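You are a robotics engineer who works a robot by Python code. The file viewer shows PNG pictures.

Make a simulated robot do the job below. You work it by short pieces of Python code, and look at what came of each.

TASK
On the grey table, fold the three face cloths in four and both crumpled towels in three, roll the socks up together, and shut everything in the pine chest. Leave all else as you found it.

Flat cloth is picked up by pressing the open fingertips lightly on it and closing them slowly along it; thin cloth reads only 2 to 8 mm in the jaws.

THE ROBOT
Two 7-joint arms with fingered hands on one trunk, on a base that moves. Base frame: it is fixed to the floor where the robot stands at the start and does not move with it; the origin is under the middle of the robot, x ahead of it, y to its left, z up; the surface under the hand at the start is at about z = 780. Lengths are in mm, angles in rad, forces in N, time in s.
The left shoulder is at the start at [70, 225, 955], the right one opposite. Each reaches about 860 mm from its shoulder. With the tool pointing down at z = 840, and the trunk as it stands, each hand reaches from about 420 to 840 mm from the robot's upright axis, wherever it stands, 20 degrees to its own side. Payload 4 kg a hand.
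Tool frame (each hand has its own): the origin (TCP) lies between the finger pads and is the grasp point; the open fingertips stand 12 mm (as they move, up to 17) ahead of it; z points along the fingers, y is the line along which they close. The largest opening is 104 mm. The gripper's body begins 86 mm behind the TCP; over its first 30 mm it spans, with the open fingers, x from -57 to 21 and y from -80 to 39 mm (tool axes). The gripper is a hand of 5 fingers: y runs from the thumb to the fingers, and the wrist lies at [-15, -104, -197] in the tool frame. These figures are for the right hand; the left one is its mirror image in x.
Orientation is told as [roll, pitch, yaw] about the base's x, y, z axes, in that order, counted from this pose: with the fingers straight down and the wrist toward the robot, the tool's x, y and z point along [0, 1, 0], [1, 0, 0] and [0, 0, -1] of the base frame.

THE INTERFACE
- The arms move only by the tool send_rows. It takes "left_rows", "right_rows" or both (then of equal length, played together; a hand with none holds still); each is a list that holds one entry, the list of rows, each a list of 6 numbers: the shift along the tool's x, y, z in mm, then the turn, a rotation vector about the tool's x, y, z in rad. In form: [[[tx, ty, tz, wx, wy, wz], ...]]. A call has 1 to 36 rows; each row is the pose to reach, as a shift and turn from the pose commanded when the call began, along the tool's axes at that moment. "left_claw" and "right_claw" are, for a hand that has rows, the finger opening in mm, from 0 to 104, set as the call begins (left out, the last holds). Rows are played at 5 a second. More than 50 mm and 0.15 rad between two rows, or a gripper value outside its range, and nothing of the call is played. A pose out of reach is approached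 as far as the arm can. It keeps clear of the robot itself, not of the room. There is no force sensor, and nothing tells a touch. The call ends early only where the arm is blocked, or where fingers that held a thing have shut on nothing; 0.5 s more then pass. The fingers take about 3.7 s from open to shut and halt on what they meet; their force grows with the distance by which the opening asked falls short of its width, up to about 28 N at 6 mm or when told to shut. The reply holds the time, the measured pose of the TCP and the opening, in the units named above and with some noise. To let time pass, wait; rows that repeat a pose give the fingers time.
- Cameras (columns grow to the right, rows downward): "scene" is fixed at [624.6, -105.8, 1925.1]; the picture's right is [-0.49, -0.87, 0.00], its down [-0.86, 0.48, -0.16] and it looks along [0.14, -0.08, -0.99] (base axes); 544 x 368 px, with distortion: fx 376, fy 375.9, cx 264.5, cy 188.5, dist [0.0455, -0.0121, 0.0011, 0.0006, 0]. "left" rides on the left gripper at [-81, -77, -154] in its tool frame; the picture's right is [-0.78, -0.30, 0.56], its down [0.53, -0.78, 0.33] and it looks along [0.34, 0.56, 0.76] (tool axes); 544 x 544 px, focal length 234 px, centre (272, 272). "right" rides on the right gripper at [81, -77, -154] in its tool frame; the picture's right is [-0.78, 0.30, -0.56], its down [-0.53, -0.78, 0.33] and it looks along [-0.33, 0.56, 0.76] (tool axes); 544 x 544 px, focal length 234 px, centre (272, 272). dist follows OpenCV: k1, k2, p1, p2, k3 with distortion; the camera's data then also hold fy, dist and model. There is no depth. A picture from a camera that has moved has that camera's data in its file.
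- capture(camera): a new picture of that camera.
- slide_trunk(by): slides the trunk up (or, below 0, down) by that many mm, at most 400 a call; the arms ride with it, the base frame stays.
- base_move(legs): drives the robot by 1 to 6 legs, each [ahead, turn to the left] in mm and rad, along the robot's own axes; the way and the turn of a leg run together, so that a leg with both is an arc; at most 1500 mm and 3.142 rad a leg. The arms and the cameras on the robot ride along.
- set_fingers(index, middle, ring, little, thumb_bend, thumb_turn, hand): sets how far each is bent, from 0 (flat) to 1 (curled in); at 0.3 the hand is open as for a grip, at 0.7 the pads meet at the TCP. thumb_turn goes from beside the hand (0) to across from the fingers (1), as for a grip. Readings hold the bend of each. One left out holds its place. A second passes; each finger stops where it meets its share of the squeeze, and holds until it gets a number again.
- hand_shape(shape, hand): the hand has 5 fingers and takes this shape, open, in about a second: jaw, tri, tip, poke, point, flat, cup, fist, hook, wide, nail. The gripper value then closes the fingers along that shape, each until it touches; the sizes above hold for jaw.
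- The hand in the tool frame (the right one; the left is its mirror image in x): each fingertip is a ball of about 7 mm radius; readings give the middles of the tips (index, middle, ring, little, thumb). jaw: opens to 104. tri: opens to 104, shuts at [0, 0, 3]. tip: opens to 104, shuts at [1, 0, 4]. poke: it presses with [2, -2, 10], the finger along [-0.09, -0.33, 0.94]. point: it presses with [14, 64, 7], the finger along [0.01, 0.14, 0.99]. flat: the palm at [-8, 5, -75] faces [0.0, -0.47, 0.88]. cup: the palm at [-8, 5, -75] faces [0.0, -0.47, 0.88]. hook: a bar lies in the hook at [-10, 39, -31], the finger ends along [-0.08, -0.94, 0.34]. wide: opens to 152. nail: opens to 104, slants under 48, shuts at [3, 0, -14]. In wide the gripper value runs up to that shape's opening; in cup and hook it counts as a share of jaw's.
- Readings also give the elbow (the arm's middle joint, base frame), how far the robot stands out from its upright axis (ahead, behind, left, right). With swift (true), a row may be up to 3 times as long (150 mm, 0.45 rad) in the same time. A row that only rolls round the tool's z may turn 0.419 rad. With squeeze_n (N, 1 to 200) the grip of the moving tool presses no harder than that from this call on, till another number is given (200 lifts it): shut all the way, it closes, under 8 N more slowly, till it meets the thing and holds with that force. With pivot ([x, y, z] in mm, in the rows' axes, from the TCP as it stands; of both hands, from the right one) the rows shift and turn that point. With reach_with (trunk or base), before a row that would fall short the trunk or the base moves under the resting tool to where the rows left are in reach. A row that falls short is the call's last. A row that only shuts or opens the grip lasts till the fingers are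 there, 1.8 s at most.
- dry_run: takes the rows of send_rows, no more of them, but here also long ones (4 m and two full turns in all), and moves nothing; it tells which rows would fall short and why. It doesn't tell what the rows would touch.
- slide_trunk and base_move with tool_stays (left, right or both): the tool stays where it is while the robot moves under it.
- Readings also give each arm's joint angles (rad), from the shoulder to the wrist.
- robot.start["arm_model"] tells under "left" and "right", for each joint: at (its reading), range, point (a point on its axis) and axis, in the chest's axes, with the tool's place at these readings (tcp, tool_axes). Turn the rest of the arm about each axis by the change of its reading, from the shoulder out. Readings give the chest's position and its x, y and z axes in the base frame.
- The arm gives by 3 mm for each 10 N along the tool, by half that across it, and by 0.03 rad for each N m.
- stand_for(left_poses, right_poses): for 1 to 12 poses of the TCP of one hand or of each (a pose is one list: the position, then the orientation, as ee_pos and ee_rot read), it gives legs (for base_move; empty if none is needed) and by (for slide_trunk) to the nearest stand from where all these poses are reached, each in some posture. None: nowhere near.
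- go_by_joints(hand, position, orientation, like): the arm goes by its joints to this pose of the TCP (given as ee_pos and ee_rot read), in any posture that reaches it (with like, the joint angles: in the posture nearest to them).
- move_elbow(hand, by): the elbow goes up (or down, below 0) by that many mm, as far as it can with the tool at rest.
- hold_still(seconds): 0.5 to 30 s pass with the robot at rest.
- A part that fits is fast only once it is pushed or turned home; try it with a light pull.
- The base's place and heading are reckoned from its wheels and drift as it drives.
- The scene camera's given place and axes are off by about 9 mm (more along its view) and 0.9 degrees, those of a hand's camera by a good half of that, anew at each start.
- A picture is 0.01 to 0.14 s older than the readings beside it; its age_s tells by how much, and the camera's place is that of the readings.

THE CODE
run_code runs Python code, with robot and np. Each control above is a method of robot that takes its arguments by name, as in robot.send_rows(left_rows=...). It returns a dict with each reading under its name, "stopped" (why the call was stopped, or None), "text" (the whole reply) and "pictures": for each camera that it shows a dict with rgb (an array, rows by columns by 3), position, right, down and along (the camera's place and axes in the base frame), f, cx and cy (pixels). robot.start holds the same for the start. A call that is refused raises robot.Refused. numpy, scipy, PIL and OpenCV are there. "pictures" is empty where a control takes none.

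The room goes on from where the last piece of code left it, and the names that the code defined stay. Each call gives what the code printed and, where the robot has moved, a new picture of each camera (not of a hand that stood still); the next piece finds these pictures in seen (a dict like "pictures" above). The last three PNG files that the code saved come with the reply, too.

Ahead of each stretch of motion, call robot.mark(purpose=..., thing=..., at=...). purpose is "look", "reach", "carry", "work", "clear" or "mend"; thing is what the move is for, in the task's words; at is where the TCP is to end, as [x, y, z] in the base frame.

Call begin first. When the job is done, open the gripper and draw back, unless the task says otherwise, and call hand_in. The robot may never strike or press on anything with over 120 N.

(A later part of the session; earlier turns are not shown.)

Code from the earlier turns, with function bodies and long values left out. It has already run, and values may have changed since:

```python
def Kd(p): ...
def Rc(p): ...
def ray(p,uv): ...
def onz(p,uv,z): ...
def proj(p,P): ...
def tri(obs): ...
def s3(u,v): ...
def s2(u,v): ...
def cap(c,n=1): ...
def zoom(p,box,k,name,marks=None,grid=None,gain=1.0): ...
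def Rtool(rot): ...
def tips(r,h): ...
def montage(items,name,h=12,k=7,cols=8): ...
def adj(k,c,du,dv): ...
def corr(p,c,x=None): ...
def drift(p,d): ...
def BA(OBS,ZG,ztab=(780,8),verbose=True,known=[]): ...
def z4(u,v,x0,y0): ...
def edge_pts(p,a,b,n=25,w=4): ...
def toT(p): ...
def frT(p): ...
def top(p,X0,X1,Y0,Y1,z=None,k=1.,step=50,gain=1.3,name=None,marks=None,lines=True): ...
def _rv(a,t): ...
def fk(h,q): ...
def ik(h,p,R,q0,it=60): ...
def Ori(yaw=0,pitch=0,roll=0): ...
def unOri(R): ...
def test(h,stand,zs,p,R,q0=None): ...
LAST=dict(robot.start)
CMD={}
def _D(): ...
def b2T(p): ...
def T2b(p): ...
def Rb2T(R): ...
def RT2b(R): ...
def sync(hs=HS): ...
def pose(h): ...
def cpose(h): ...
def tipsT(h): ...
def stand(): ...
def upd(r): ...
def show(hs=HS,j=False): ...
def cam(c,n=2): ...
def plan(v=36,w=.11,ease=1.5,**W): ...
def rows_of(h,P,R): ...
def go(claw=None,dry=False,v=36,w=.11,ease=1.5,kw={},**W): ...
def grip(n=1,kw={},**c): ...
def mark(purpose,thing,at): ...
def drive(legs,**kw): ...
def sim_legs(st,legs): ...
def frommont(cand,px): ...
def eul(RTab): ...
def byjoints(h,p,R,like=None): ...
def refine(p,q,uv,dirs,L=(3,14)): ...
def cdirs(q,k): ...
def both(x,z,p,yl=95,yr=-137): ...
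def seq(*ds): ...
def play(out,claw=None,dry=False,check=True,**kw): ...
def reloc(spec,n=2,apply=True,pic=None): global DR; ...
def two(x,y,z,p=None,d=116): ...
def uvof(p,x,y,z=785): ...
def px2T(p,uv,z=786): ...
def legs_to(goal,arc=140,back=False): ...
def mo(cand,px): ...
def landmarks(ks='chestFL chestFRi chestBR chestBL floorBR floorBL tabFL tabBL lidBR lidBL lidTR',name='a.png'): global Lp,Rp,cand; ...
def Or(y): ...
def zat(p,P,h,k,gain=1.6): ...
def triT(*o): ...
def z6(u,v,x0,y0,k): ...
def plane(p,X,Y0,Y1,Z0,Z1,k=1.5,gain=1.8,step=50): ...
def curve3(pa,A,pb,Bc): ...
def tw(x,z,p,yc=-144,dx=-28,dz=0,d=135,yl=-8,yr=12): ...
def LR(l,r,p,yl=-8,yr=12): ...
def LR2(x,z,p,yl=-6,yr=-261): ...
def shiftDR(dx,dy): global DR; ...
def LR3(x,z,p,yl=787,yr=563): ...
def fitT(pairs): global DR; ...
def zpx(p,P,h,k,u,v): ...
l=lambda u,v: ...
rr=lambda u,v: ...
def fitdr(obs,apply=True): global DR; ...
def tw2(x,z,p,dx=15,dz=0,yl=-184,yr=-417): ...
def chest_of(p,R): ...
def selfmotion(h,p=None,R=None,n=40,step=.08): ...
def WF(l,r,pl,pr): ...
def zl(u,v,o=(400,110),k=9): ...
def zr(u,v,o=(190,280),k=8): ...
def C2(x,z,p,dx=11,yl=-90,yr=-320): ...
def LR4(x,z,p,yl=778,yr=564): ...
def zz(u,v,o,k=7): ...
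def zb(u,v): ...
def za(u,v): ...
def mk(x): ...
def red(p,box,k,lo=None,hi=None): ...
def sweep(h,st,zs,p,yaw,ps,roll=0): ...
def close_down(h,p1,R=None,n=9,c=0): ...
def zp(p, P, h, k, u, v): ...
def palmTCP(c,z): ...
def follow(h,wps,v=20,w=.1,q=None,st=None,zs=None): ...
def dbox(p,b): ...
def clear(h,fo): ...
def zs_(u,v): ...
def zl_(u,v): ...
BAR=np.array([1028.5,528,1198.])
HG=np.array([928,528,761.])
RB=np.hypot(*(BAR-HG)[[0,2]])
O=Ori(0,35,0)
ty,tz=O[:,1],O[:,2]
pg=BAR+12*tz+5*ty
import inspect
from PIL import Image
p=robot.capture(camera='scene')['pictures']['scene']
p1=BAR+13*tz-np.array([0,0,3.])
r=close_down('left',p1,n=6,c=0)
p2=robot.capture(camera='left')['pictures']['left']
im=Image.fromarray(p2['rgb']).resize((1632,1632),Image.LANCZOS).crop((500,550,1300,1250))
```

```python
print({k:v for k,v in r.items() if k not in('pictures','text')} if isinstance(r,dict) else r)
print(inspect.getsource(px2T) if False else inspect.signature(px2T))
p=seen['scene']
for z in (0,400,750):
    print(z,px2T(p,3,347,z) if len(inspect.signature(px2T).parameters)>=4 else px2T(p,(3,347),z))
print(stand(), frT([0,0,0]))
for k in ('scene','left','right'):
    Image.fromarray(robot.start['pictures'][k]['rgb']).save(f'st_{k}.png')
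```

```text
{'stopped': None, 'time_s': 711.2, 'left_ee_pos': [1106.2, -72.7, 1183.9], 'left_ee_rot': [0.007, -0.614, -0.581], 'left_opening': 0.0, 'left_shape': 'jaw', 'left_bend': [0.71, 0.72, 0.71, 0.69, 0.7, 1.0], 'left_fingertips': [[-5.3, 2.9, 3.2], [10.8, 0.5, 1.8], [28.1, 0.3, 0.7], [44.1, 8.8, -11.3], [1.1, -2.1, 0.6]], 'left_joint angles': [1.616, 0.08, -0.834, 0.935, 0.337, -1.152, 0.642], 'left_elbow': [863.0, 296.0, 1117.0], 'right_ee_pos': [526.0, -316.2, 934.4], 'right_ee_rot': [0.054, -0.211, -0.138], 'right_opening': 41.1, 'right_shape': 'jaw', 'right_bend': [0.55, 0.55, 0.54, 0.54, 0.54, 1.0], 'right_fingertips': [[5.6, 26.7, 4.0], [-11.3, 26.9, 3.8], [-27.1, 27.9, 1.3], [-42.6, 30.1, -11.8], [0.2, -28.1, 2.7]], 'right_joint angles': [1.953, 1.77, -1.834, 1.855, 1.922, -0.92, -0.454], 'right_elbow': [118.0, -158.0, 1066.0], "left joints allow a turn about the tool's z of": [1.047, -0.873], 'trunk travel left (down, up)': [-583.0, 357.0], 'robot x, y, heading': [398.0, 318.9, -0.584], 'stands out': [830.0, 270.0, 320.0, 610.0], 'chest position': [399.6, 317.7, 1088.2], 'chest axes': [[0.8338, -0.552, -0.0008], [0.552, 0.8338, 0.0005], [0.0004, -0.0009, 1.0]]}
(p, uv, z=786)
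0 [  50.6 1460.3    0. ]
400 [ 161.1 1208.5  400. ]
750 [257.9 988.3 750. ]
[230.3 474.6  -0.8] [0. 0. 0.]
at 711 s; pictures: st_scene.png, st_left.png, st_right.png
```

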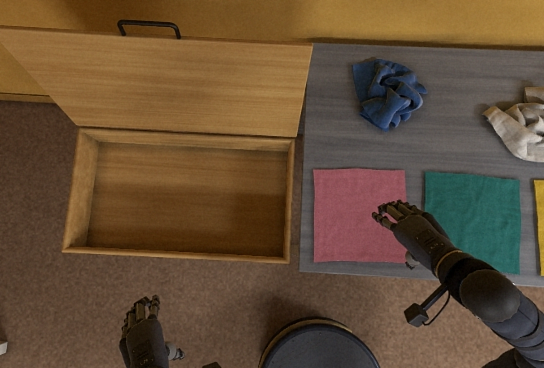

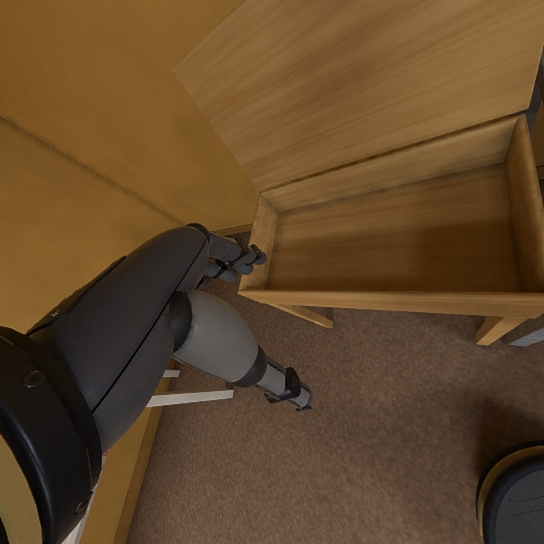

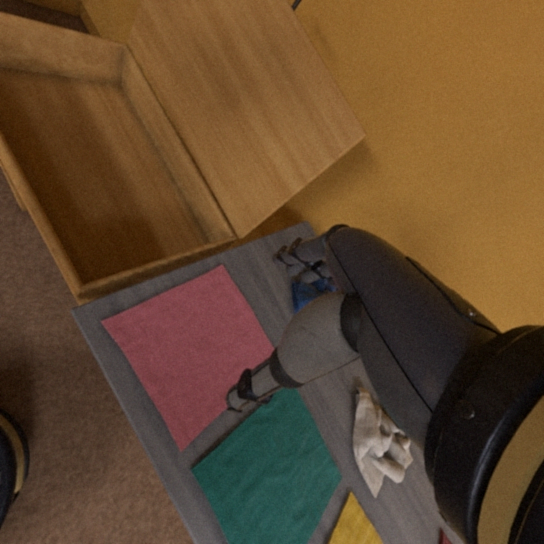

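```python
import cv2
p=robot.start['pictures']['left']
im=cv2.resize(p['rgb'],None,fx=2,fy=2,interpolation=cv2.INTER_CUBIC).copy()
for a in np.linspace(0,2*np.pi,60):
    P=np.array([5+270*np.cos(a),478+270*np.sin(a),0])
    u=proj(p,frT(P))
    cv2.circle(im,(int(u[0]*2),int(u[1]*2)),3,(255,0,0),-1)
Image.fromarray(im).save('a.png')
def arcpt(th,pit,off=14,dy=0):
    t=np.radians(th); b=HG+RB*np.array([np.sin(t),0,np.cos(t)])
    R=Ori(0,pit,0)
    return b+off*R[:,2]+dy*R[:,1],R
wps=[arcpt(th,np.interp(-th,[16,89],[35,50])) for th in np.linspace(-16,-89,14)]
import dis
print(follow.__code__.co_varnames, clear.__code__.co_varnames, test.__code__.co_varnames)
for p_,R_ in wps:
    print(np.round(p_), test('left',(5,478,-0.8),1088,p_,R_,[1.616, 0.08, -0.834, 0.935, 0.337, -1.152, 0.642]))
```

```text
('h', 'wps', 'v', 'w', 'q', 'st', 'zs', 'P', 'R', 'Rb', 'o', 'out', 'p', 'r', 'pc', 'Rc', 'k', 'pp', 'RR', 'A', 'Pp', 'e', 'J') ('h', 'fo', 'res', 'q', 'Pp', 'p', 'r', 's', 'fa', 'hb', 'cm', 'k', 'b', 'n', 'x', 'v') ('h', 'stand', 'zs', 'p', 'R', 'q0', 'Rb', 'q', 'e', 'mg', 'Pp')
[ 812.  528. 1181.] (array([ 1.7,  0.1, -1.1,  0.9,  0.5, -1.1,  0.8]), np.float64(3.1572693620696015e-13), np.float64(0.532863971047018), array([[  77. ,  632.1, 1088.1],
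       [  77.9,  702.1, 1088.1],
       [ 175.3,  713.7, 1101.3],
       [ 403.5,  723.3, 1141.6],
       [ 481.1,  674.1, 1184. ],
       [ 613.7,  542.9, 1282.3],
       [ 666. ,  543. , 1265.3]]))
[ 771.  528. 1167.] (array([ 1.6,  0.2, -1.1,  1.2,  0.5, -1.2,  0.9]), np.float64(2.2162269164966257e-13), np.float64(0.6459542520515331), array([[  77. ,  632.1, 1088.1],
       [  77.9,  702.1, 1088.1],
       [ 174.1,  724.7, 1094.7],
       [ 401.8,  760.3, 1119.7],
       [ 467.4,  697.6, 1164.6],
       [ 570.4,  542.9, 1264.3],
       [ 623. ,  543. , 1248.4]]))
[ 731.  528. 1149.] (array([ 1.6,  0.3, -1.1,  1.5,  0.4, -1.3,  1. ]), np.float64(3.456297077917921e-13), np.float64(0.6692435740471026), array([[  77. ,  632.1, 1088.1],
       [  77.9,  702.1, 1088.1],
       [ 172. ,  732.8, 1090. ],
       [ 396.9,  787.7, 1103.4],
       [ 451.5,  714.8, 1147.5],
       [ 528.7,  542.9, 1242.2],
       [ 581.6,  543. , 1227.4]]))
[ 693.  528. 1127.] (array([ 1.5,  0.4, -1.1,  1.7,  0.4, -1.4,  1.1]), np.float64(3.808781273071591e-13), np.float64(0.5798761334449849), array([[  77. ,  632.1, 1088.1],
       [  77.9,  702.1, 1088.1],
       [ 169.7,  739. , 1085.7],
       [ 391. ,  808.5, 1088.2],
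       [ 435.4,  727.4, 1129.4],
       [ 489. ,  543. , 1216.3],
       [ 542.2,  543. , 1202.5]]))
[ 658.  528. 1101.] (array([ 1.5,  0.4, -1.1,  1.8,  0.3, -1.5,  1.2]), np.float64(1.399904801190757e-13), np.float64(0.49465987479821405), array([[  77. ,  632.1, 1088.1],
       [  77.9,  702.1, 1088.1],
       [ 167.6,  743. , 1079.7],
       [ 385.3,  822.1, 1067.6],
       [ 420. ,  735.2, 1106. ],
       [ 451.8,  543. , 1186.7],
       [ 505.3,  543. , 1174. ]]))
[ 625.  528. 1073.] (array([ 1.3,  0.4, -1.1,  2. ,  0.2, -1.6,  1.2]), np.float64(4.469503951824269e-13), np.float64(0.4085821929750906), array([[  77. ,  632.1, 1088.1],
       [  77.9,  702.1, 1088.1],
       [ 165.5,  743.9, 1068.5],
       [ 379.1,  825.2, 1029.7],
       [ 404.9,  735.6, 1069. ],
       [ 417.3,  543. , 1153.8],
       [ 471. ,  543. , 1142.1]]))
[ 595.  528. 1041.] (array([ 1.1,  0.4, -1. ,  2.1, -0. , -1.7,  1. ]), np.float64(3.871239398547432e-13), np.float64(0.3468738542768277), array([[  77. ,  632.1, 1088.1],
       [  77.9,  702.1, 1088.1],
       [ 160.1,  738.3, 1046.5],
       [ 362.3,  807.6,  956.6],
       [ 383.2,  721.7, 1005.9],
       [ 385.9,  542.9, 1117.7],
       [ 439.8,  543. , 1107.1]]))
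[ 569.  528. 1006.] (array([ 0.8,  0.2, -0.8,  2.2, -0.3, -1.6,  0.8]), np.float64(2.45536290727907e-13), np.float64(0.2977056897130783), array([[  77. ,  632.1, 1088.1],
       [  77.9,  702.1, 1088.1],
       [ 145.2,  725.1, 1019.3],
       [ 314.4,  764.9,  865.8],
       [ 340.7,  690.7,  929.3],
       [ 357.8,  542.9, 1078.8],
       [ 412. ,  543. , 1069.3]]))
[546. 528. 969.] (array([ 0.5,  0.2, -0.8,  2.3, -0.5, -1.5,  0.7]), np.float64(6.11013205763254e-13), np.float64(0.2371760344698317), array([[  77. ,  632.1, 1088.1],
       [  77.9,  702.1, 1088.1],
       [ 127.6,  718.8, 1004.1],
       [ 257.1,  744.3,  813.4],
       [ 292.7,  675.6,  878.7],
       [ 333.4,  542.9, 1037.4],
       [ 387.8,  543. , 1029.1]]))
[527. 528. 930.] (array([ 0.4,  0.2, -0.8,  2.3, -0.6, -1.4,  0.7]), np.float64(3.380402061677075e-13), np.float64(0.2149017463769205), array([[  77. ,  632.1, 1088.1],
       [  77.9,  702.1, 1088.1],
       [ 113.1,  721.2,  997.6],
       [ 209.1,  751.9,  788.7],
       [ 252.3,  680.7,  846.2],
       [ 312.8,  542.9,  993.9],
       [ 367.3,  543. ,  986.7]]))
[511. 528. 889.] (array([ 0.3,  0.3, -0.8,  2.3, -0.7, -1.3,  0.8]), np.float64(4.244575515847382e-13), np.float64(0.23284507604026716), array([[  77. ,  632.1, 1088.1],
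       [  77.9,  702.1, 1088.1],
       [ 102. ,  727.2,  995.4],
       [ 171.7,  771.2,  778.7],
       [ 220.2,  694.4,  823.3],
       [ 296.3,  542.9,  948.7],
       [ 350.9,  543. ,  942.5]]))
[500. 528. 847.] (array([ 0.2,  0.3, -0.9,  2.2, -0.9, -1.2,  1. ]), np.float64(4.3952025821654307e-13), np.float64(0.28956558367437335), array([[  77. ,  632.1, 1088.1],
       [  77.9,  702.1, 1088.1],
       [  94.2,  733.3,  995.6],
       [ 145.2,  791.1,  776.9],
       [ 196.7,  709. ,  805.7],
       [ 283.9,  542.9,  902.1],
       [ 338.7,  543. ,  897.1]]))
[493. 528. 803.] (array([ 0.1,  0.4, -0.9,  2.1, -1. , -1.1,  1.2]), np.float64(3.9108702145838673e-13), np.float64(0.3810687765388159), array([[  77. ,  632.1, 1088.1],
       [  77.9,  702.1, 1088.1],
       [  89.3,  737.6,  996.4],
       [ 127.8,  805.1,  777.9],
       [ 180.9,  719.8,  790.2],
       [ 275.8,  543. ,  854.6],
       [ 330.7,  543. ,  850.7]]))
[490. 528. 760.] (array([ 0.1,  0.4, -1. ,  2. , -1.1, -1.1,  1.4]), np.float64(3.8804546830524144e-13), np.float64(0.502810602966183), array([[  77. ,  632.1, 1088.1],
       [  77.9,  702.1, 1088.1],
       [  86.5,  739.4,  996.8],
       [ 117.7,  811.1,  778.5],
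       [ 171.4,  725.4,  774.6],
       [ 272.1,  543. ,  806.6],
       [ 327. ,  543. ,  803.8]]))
at 711 s; pictures: a.png
```

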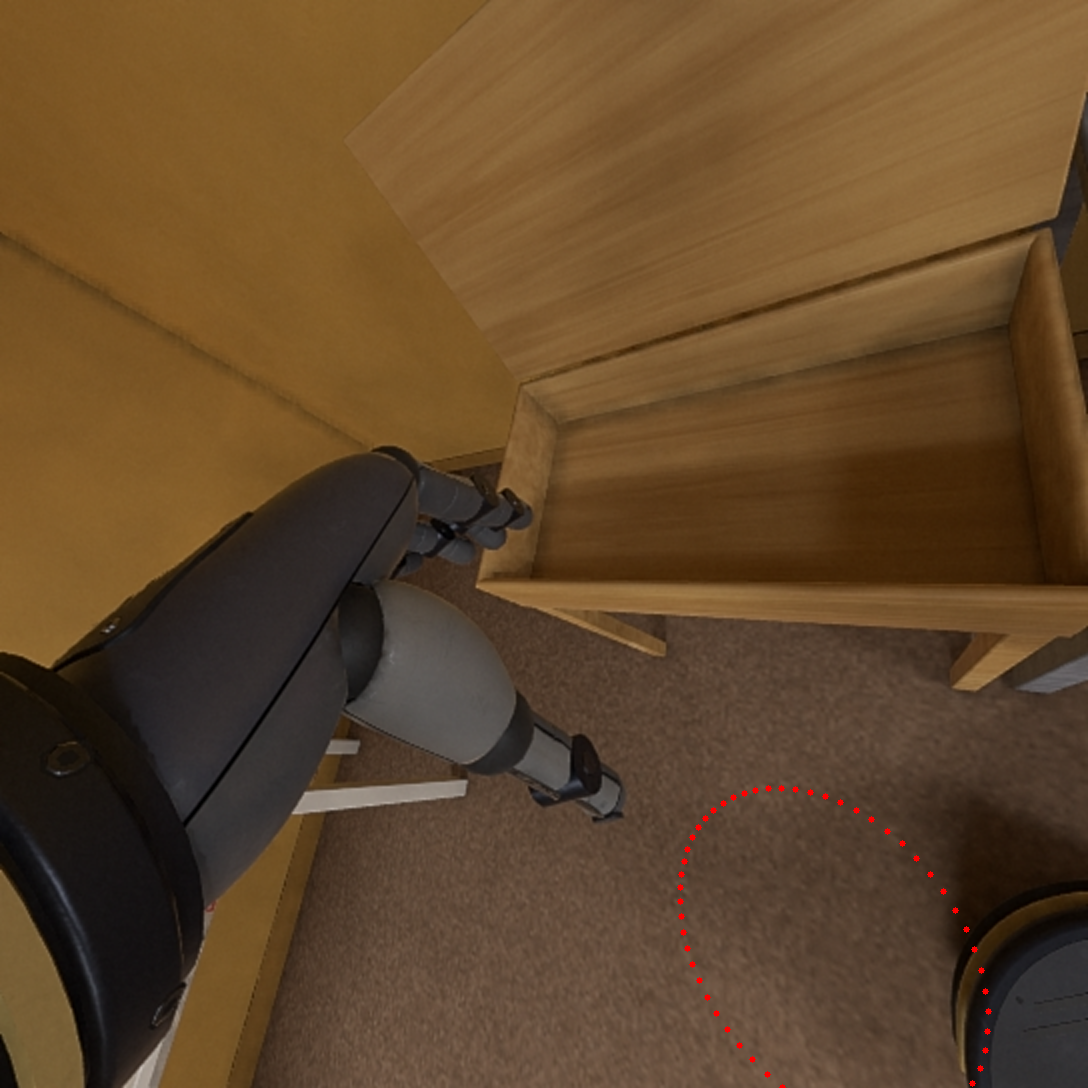

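```python
mark('work','pine chest',[812,531,1184])
r=drive([(-225,0)])
print(r['stopped'] if isinstance(r,dict) else r)
print(stand()); show(['left'],j=True)
print(np.round(tipsT('left'),1))
p2=robot.capture(camera='left')['pictures']['left']
im=Image.fromarray(p2['rgb']).resize((1632,1632),Image.LANCZOS).crop((500,550,1300,1250))
im.save('l.png')
```

```text
stand [  3.9 476.8  -0.8]
None
[  3.9 476.8  -0.8]
L t 719.7 p [ 817.5  529.  1174.3] ypr [-0.5 34.9  0. ] dev [0. 0. 0.] open 0.0 bend [0.71, 0.71, 0.72, 0.7, 0.73, 1.0] q [1.6, 0.084, -0.836, 0.944, 0.333, -1.147, 0.653]
[[ 820.8  524.2 1174. ]
 [ 823.1  540.7 1173.6]
 [ 818.4  557.3 1174. ]
 [ 818.   572.1 1188.4]
 [ 818.6  531.5 1176.4]]
at 720 s; pictures: scene, right, left, l.png
```

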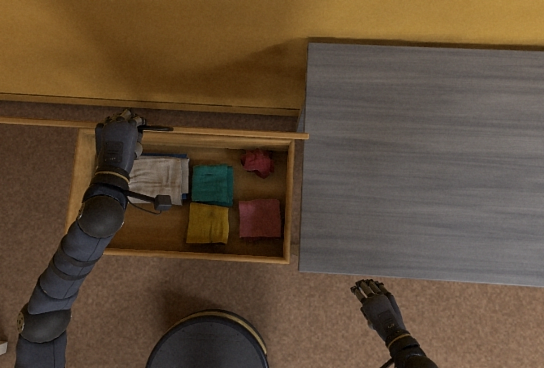

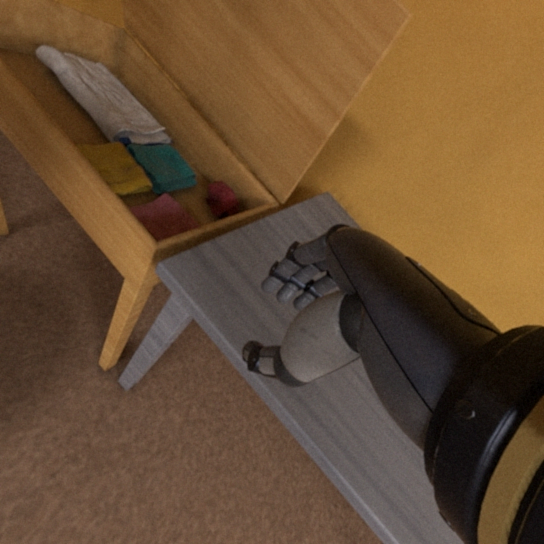

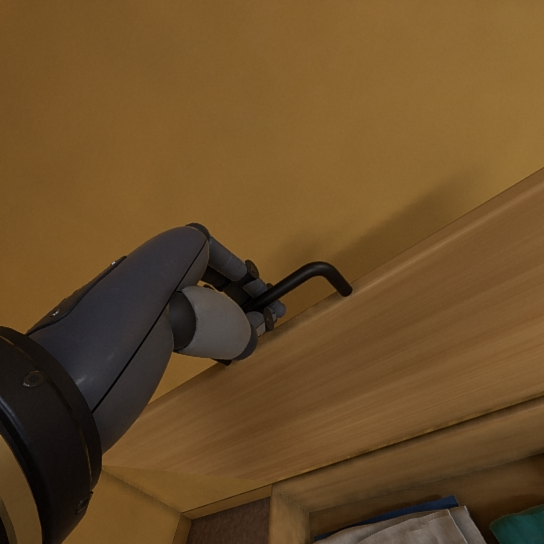

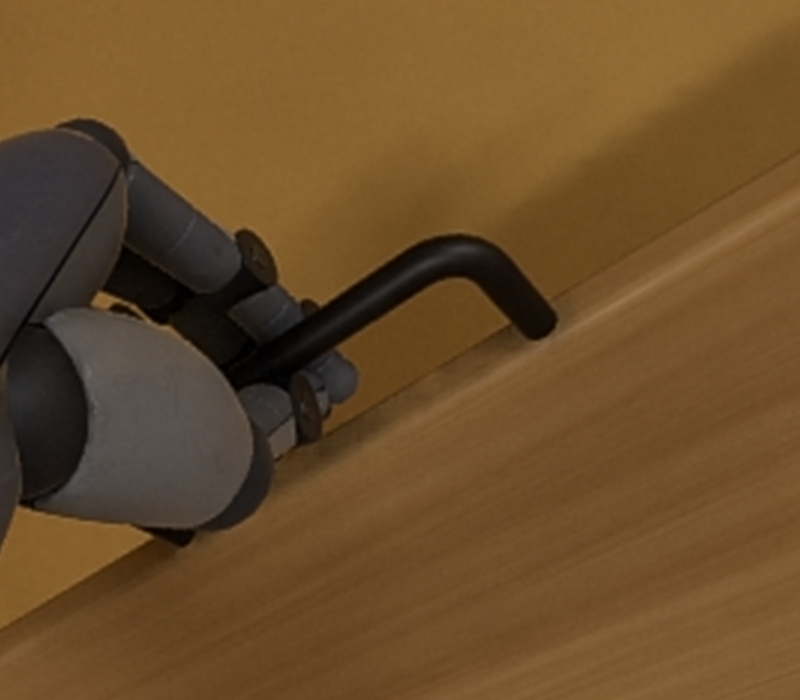

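```python
print({k:v for k,v in r.items() if k not in('pictures','text','right_fingertips')})
print(r['text'][:1500])
pl=robot.capture(camera='left')['pictures']['left']; pr=robot.capture(camera='right')['pictures']['right']; ps=robot.capture(camera='scene')['pictures']['scene']
def over(p,lines,k,box=None,name='a.png'):
    im=cv2.resize(p['rgb'],None,fx=k,fy=k,interpolation=cv2.INTER_CUBIC).copy()
    im=np.clip(im.astype(float)*1.4,0,255).astype(np.uint8)
    for a,b,c in lines:
        for s in np.linspace(0,1,25):
            u=proj(p,frT(np.array(a)*(1-s)+np.array(b)*s))
            cv2.circle(im,(int((u[0]+.5)*k),int((u[1]+.5)*k)),1,c,-1)
    I=Image.fromarray(im)
    if box: I=I.crop(tuple(int(x*k) for x in box))
    I.save(name)
th=np.radians(-15.5); d=np.array([np.sin(th),0,np.cos(th)])
Ls=[([532,183,760],[925,183,760],(255,0,0)),([925,183,760],[925,876,760],(255,0,0)),([532,183,760],[532,876,760],(255,0,0)),([532,876,760],[925,876,760],(255,0,0)),
 ([928,179,761],np.array([928,179,761])+410*d,(0,255,0)),([928,880,761],np.array([928,880,761])+410*d,(0,255,0)),(np.array([928,179,761])+410*d,np.array([928,880,761])+410*d,(0,255,0)),
 (np.array([928,471,761])+RB*d,np.array([928,591,761])+RB*d,(0,255,255))]
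over(pl,Ls,2,None,'a.png'); over(pr,Ls,3,(0,0,420,300),'b.png'); over(ps,Ls,3,(0,90,340,290),'c.png')
```

```text
{'stopped': None, 'time_s': 719.7, 'left_ee_pos': [921.8, 47.9, 1174.3], 'left_ee_rot': [0.0, -0.609, -0.578], 'left_opening': 0.0, 'left_shape': 'jaw', 'left_bend': [0.71, 0.71, 0.72, 0.7, 0.73, 1.0], 'left_fingertips': [[-4.8, 2.6, 2.2], [11.8, 4.1, 3.7], [28.3, 0.4, 0.6], [43.1, 8.2, -11.5], [2.5, 2.1, -1.1]], 'left_joint angles': [1.6, 0.084, -0.836, 0.944, 0.333, -1.147, 0.653], 'left_elbow': [676.0, 419.0, 1112.0], 'right_ee_pos': [340.2, -194.2, 933.5], 'right_ee_rot': [0.054, -0.21, -0.138], 'right_opening': 41.1, 'right_shape': 'jaw', 'right_bend': [0.55, 0.55, 0.54, 0.54, 0.54, 1.0], 'right_joint angles': [1.953, 1.77, -1.834, 1.855, 1.922, -0.92, -0.454], 'right_elbow': [-69.1, -35.0, 1066.0], 'trunk travel left (down, up)': [-583.0, 357.0], 'robot x, y, heading': [208.6, 442.8, -0.583], 'stands out': [830.0, 270.0, 320.0, 610.0], 'chest position': [214.3, 439.5, 1088.1], 'chest axes': [[0.8337, -0.5522, -0.0033], [0.5522, 0.8337, 0.0003], [0.0026, -0.0021, 1.0]]}
time_s: 719.7
left_ee_pos: [921.8, 47.9, 1174.3]
left_ee_rot: [0.0, -0.609, -0.578]
left_opening: 0.0
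left_shape: jaw
left_bend: [0.71, 0.71, 0.72, 0.7, 0.73, 1.0]
left_fingertips: [[-4.8, 2.6, 2.2], [11.8, 4.1, 3.7], [28.3, 0.4, 0.6], [43.1, 8.2, -11.5], [2.5, 2.1, -1.1]]
left_joint angles: [1.6, 0.084, -0.836, 0.944, 0.333, -1.147, 0.653]
left_elbow: [676.0, 419.0, 1112.0]
right_ee_pos: [340.2, -194.2, 933.5]
right_ee_rot: [0.054, -0.21, -0.138]
right_opening: 41.1
right_shape: jaw
right_bend: [0.55, 0.55, 0.54, 0.54, 0.54, 1.0]
right_fingertips: [[5.6, 26.7, 4.0], [-11.3, 26.9, 3.8], [-27.1, 27.9, 1.3], [-42.6, 30.1, -11.8], [0.2, -28.1, 2.7]]
right_joint angles: [1.953, 1.77, -1.834, 1.855, 1.922, -0.92, -0.454]
right_elbow: [-69.1, -35.0, 1066.0]
trunk travel left (down, up): [-583.0, 357.0]
robot x, y, heading: [208.6, 442.8, -0.583]
stands out: [830.0, 270.0, 320.0, 610.0]
chest position: [214.3, 439.5, 1088.1]
chest axes: [[0.8337, -0.5522, -0.0033], [0.5522, 0.8337, 0.0003], [0.0026, -0.0021, 1.0]]
at 720 s; pictures: a.png, b.png, c.png
```

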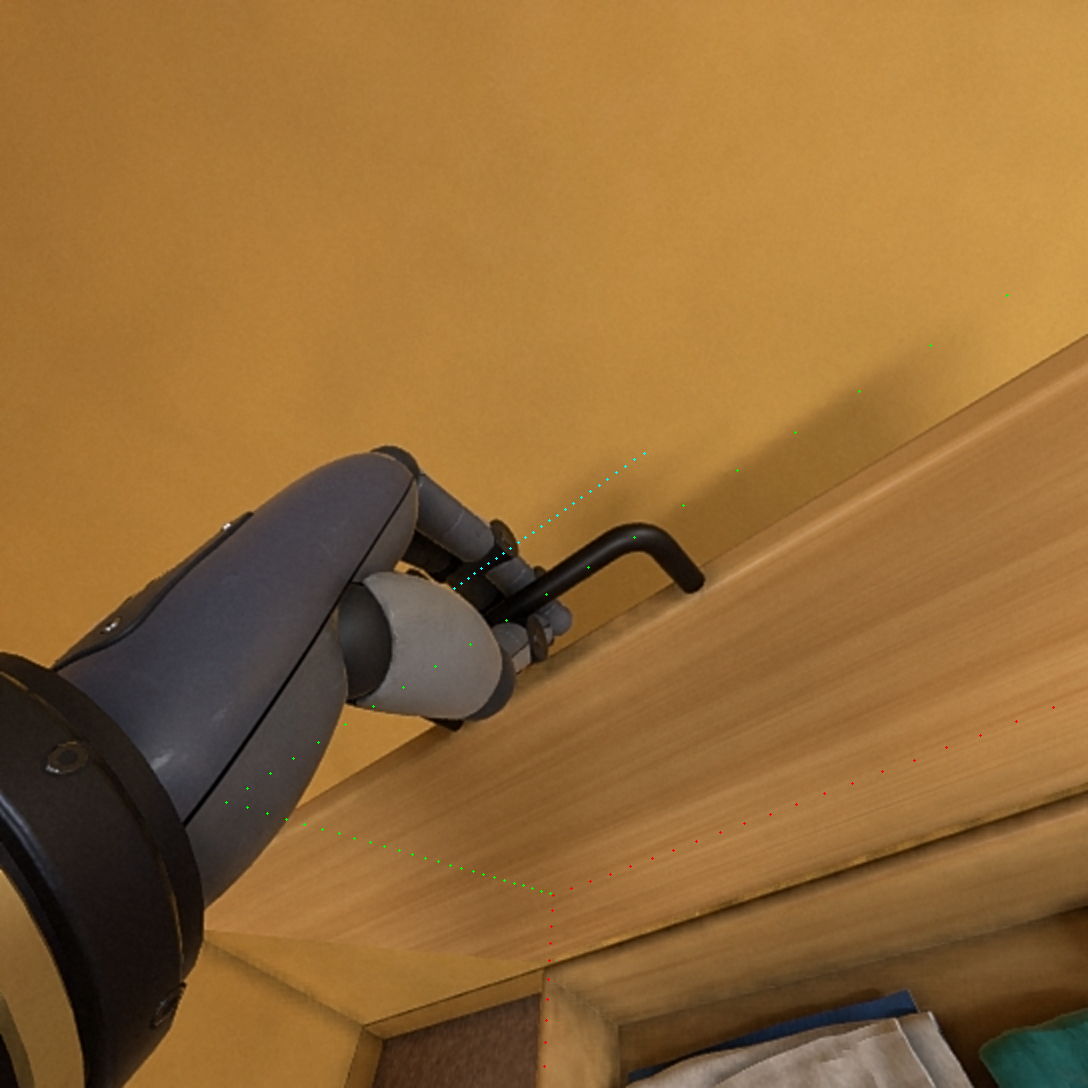

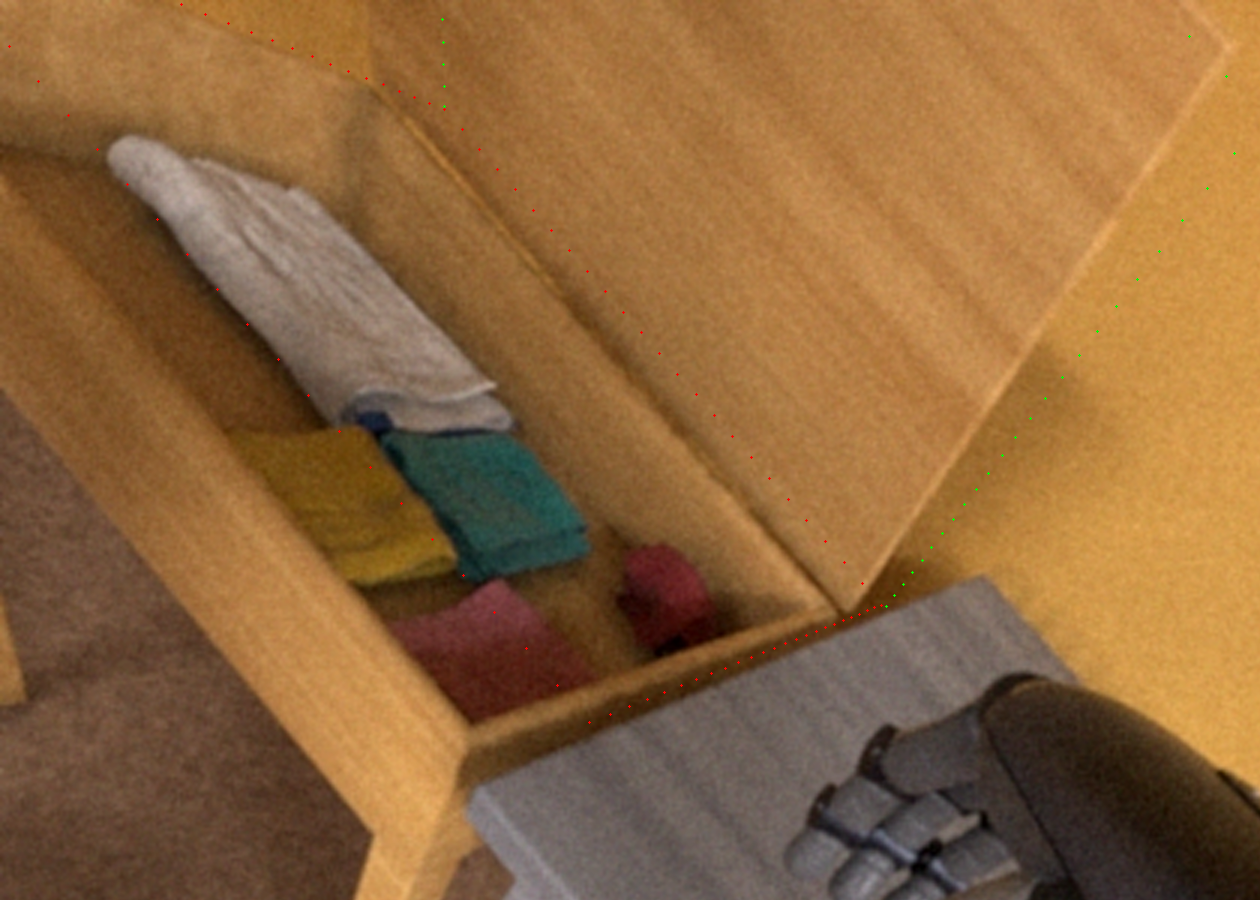

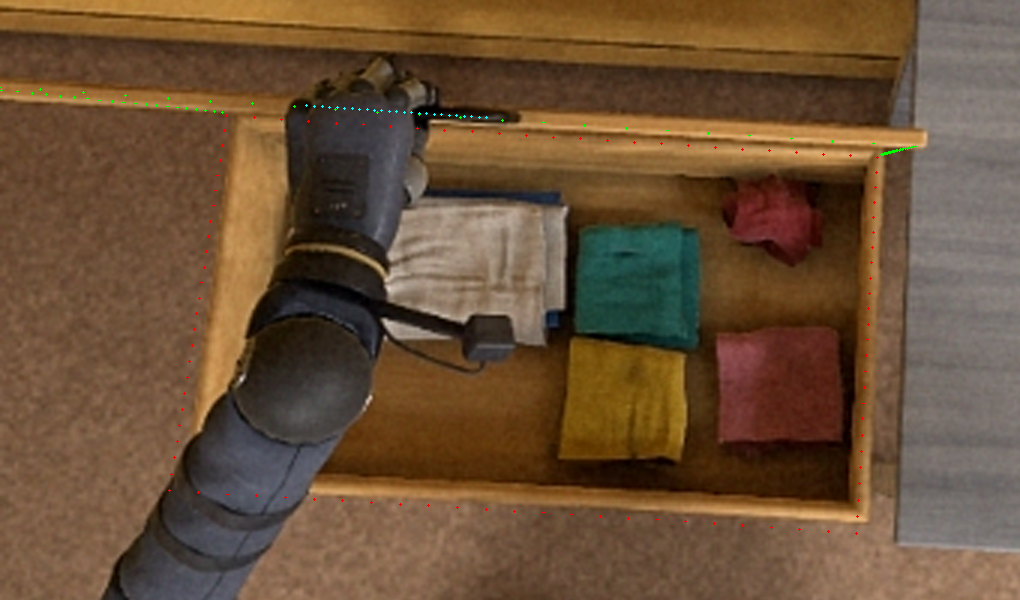

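```python
pl=cam('left'); pr=cam('right'); ps=cam('scene')
over(pl,Ls,2,None,'a.png'); over(pr,Ls,3,(0,0,420,300),'b.png')
print(cpose('left'))
```

```text
(array([ 817.5,  529. , 1174.3]), array([[ 0. ,  0.8,  0.6],
       [ 1. , -0. , -0. ],
       [ 0. ,  0.6, -0.8]]))
at 720 s; pictures: a.png, b.png
```

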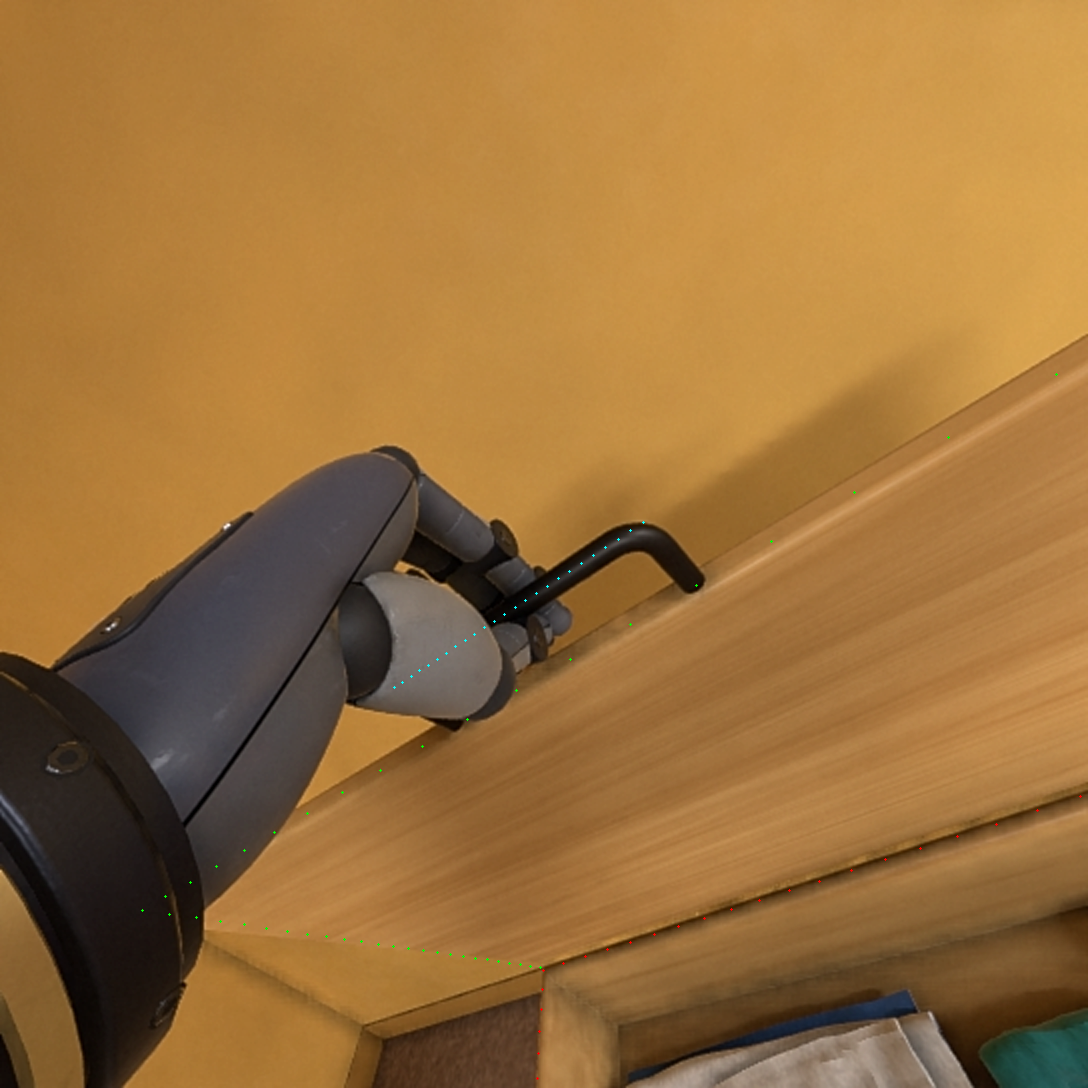

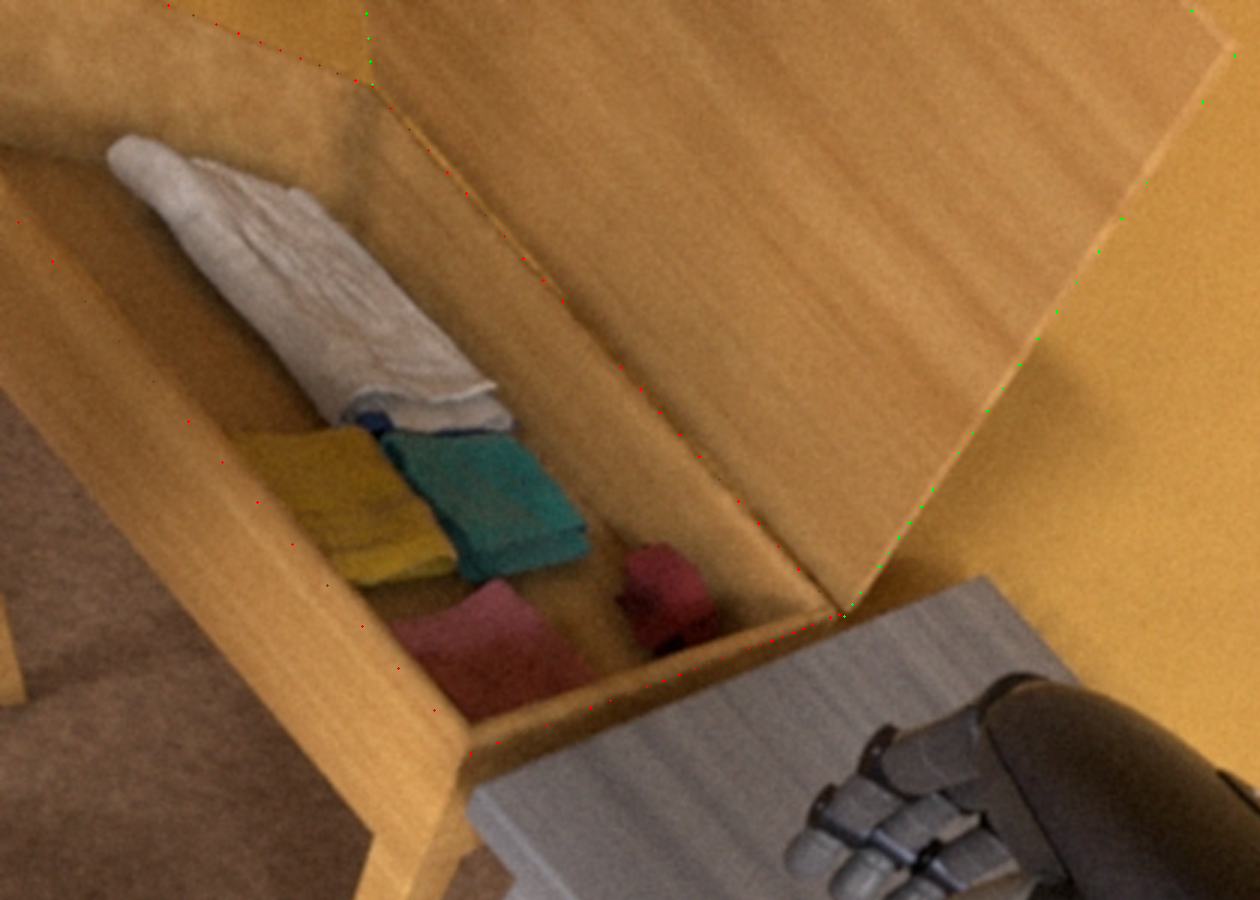

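```python
import dis
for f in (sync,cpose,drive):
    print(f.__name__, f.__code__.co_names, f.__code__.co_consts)
dis.dis(sync); dis.dis(cpose)
print(robot.dry_run(left_rows=[[[0,0,0,0,0,0]]])['text'])
```

```text
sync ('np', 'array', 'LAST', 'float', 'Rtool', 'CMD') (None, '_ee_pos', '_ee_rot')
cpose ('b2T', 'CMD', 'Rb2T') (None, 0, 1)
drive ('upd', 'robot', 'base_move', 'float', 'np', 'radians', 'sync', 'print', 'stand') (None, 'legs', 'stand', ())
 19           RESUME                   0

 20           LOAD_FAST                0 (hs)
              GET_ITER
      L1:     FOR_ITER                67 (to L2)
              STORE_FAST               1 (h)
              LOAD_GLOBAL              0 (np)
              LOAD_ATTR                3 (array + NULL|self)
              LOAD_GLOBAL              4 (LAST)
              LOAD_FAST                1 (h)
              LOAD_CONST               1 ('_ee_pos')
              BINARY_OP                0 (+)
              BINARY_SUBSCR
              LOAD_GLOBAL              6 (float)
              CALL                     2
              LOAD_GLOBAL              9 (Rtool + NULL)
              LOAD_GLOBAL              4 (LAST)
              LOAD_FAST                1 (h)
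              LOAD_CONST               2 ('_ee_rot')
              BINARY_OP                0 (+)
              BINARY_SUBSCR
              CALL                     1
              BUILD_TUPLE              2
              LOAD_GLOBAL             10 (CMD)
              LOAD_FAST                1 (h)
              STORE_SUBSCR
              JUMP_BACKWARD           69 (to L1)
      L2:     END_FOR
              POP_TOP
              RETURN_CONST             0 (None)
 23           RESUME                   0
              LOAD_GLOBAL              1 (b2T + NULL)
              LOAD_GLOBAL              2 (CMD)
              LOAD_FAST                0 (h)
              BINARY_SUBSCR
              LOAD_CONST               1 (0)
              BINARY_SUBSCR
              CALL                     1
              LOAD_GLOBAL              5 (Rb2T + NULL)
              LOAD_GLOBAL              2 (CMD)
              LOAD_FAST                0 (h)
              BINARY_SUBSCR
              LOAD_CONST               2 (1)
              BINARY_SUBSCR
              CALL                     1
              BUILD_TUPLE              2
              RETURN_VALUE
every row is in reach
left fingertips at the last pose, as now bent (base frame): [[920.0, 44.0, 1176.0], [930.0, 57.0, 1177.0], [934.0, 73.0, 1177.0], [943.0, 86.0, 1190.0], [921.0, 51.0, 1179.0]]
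at 720 s; pictures: scene
```

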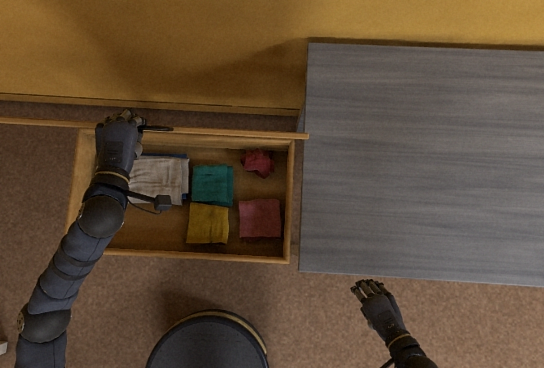

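```python
tipsC=np.array([[920.0, 44.0, 1176.0], [930.0, 57.0, 1177.0], [934.0, 73.0, 1177.0], [943.0, 86.0, 1190.0], [921.0, 51.0, 1179.0]])
Rm=Rtool(LAST['left_ee_rot']); tl=np.array(LAST['left_fingertips'])
est=tipsC-tl@Rm.T
print(np.round(est,1), est.mean(0), LAST['left_ee_pos'], b2T(est.mean(0)))
```

```text
[[ 919.8   49.9 1176.3]
 [ 919.    50.1 1177.7]
 [ 918.    49.7 1177.3]
 [ 919.3   50.  1175.9]
 [ 918.7   49.5 1176.9]] [ 919.    49.8 1176.8] [921.8, 47.9, 1174.3] [ 814.1  529.1 1176.8]
at 720 s; pictures: none, as the robot has not moved
```

```python
CMD['left']=(est.mean(0),CMD['left'][1])
RB=446.
def arcpt(th,pit,off=16,dy=-2):
    t=np.radians(th); b=HG+RB*np.array([np.sin(t),0,np.cos(t)]); b[1]=529
    R=Ori(0,pit,0)
    return b+off*R[:,2]+dy*R[:,1],R
pit=lambda th: np.interp(-th,[15.5,89],[35,50])
wps=[arcpt(th,pit(th)) for th in np.arange(-19,-62,-3.5)]
print(np.round(wps[0][0]),np.round(wps[-1][0]))
mark('work','pine chest',wps[-1][0])
r=go(left=wps,v=24)
show(['left'],j=True); print(LAST['chest position'])
print(np.round(tipsT('left'),1))
pl=cam('left'); pr=cam('right')
th=np.radians(-61); d=np.array([np.sin(th),0,np.cos(th)])
def lidlines(thd):
    th=np.radians(thd); d=np.array([np.sin(th),0,np.cos(th)])
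    return [([532,183,760],[925,183,760],(255,0,0)),([925,183,760],[925,876,760],(255,0,0)),([532,183,760],[532,876,760],(255,0,0)),([532,876,760],[925,876,760],(255,0,0)),
 ([928,179,761],np.array([928,179,761])+410*d,(0,255,0)),([928,880,761],np.array([928,880,761])+410*d,(0,255,0)),(np.array([928,179,761])+410*d,np.array([928,880,761])+410*d,(0,255,0)),
 (np.array([928,471,761])+RB*d,np.array([928,591,761])+RB*d,(0,255,255))]
over(pl,lidlines(-61),3,(150,180,450,430),'a.png'); over(pr,lidlines(-61),3,(0,0,420,300),'b.png')
```

```text
[ 791.  529. 1169.] [548. 529. 964.]
Traceback (most recent call last):
  File "code203", line 11, in <module>
    r=go(left=wps,v=24)
  File "code8", line 82, in go
    def go(claw=None,dry=False,v=36,w=.11,ease=1.5,kw={},**W): return play(plan(v,w,ease,**W),claw,dry,**kw)
                                                                           ~~~~^^^^^^^^^^^^^^
  File "code8", line 61, in plan
    P=fp(s);R=fr(s); out[h]=(P,R.as_matrix()); p0,R0=cpose(h)
              ~~^^^
ValueError: Interpolation times must be within the range [0.0, 0.9999999999999999], both inclusive.
at 720 s; pictures: none, as the robot has not moved
```

```python
from scipy.spatial.transform import Rotation as Rot_
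def rows_for(h,poses):
    p0,R0=cpose(h)
    return [list(map(float,np.r_[R0.T@(p-p0),Rot_.from_matrix(R0.T@R).as_rotvec()])) for p,R in poses]
def send(h,poses,claw=None):
    rows=rows_for(h,poses)
    d=robot.dry_run(**{h+'_rows':[rows]})['text']
    if 'every row is in reach' not in d: raise RuntimeError(d)
    p0,R0=cpose(h); pb,Rb=CMD[h]
    kw={h+'_rows':[rows]}
    if claw is not None: kw[h+'_claw']=claw
    r=robot.send_rows(**kw); upd(r)
    last=np.array(rows[-1])
    CMD[h]=(pb+Rb@last[:3],Rb@Rot_.from_rotvec(last[3:]).as_matrix())
    if r['stopped']: print('STOPPED',r['stopped']); sync([h])
    return r
steps=[1.2,2.2,3,3.4,3.5,3.5,3.5,3.5,3.5,3.5,3.5,3.4,3.2,2.8,1.8]
ths=-15.5-np.cumsum(steps)
wps=[arcpt(th,pit(th)) for th in ths]
print(ths[-1],np.round(cpose('left')[0]),np.round(wps[0][0]),np.round(wps[-1][0]))
mark('work','pine chest',wps[-1][0])
r=send('left',wps)
show(['left'],j=True); print(LAST['chest position'])
print(np.round(tipsT('left'),1))
pl=cam('left'); pr=cam('right')
def lidlines(thd):
    th=np.radians(thd); d=np.array([np.sin(th),0,np.cos(th)])
    return [([532,183,760],[925,183,760],(255,0,0)),([925,183,760],[925,876,760],(255,0,0)),([532,183,760],[532,876,760],(255,0,0)),([532,876,760],[925,876,760],(255,0,0)),
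 ([928,179,761],np.array([928,179,761])+410*d,(0,255,0)),([928,880,761],np.array([928,880,761])+410*d,(0,255,0)),(np.array([928,179,761])+410*d,np.array([928,880,761])+410*d,(0,255,0)),
 (np.array([928,471,761])+RB*d,np.array([928,591,761])+RB*d,(0,255,255))]
over(pl,lidlines(ths[-1]),3,(150,180,450,430),'a.png'); over(pr,lidlines(ths[-1]),3,(0,0,420,300),'b.png')
```

```text
-60.99999999999999 [ 814.  529. 1177.] [ 807.  529. 1174.] [548. 529. 964.]
L t 723.1 p [551.1 529.7 960.2] ypr [-0.2 44.4  0. ] dev [ 3.5  0.7 -4.2] open 0.0 bend [0.71, 0.71, 0.72, 0.7, 0.73, 1.0] q [0.927, 0.48, -1.157, 2.276, -0.281, -1.656, 1.171]
[213.6, 440.6, 1087.7]
[[554.5 524.9 960.4]
 [556.7 541.5 960.4]
 [551.9 558.  960.1]
 [549.1 572.8 974.2]
 [551.9 532.2 962.5]]
at 723 s; pictures: scene, left, a.png, b.png
```

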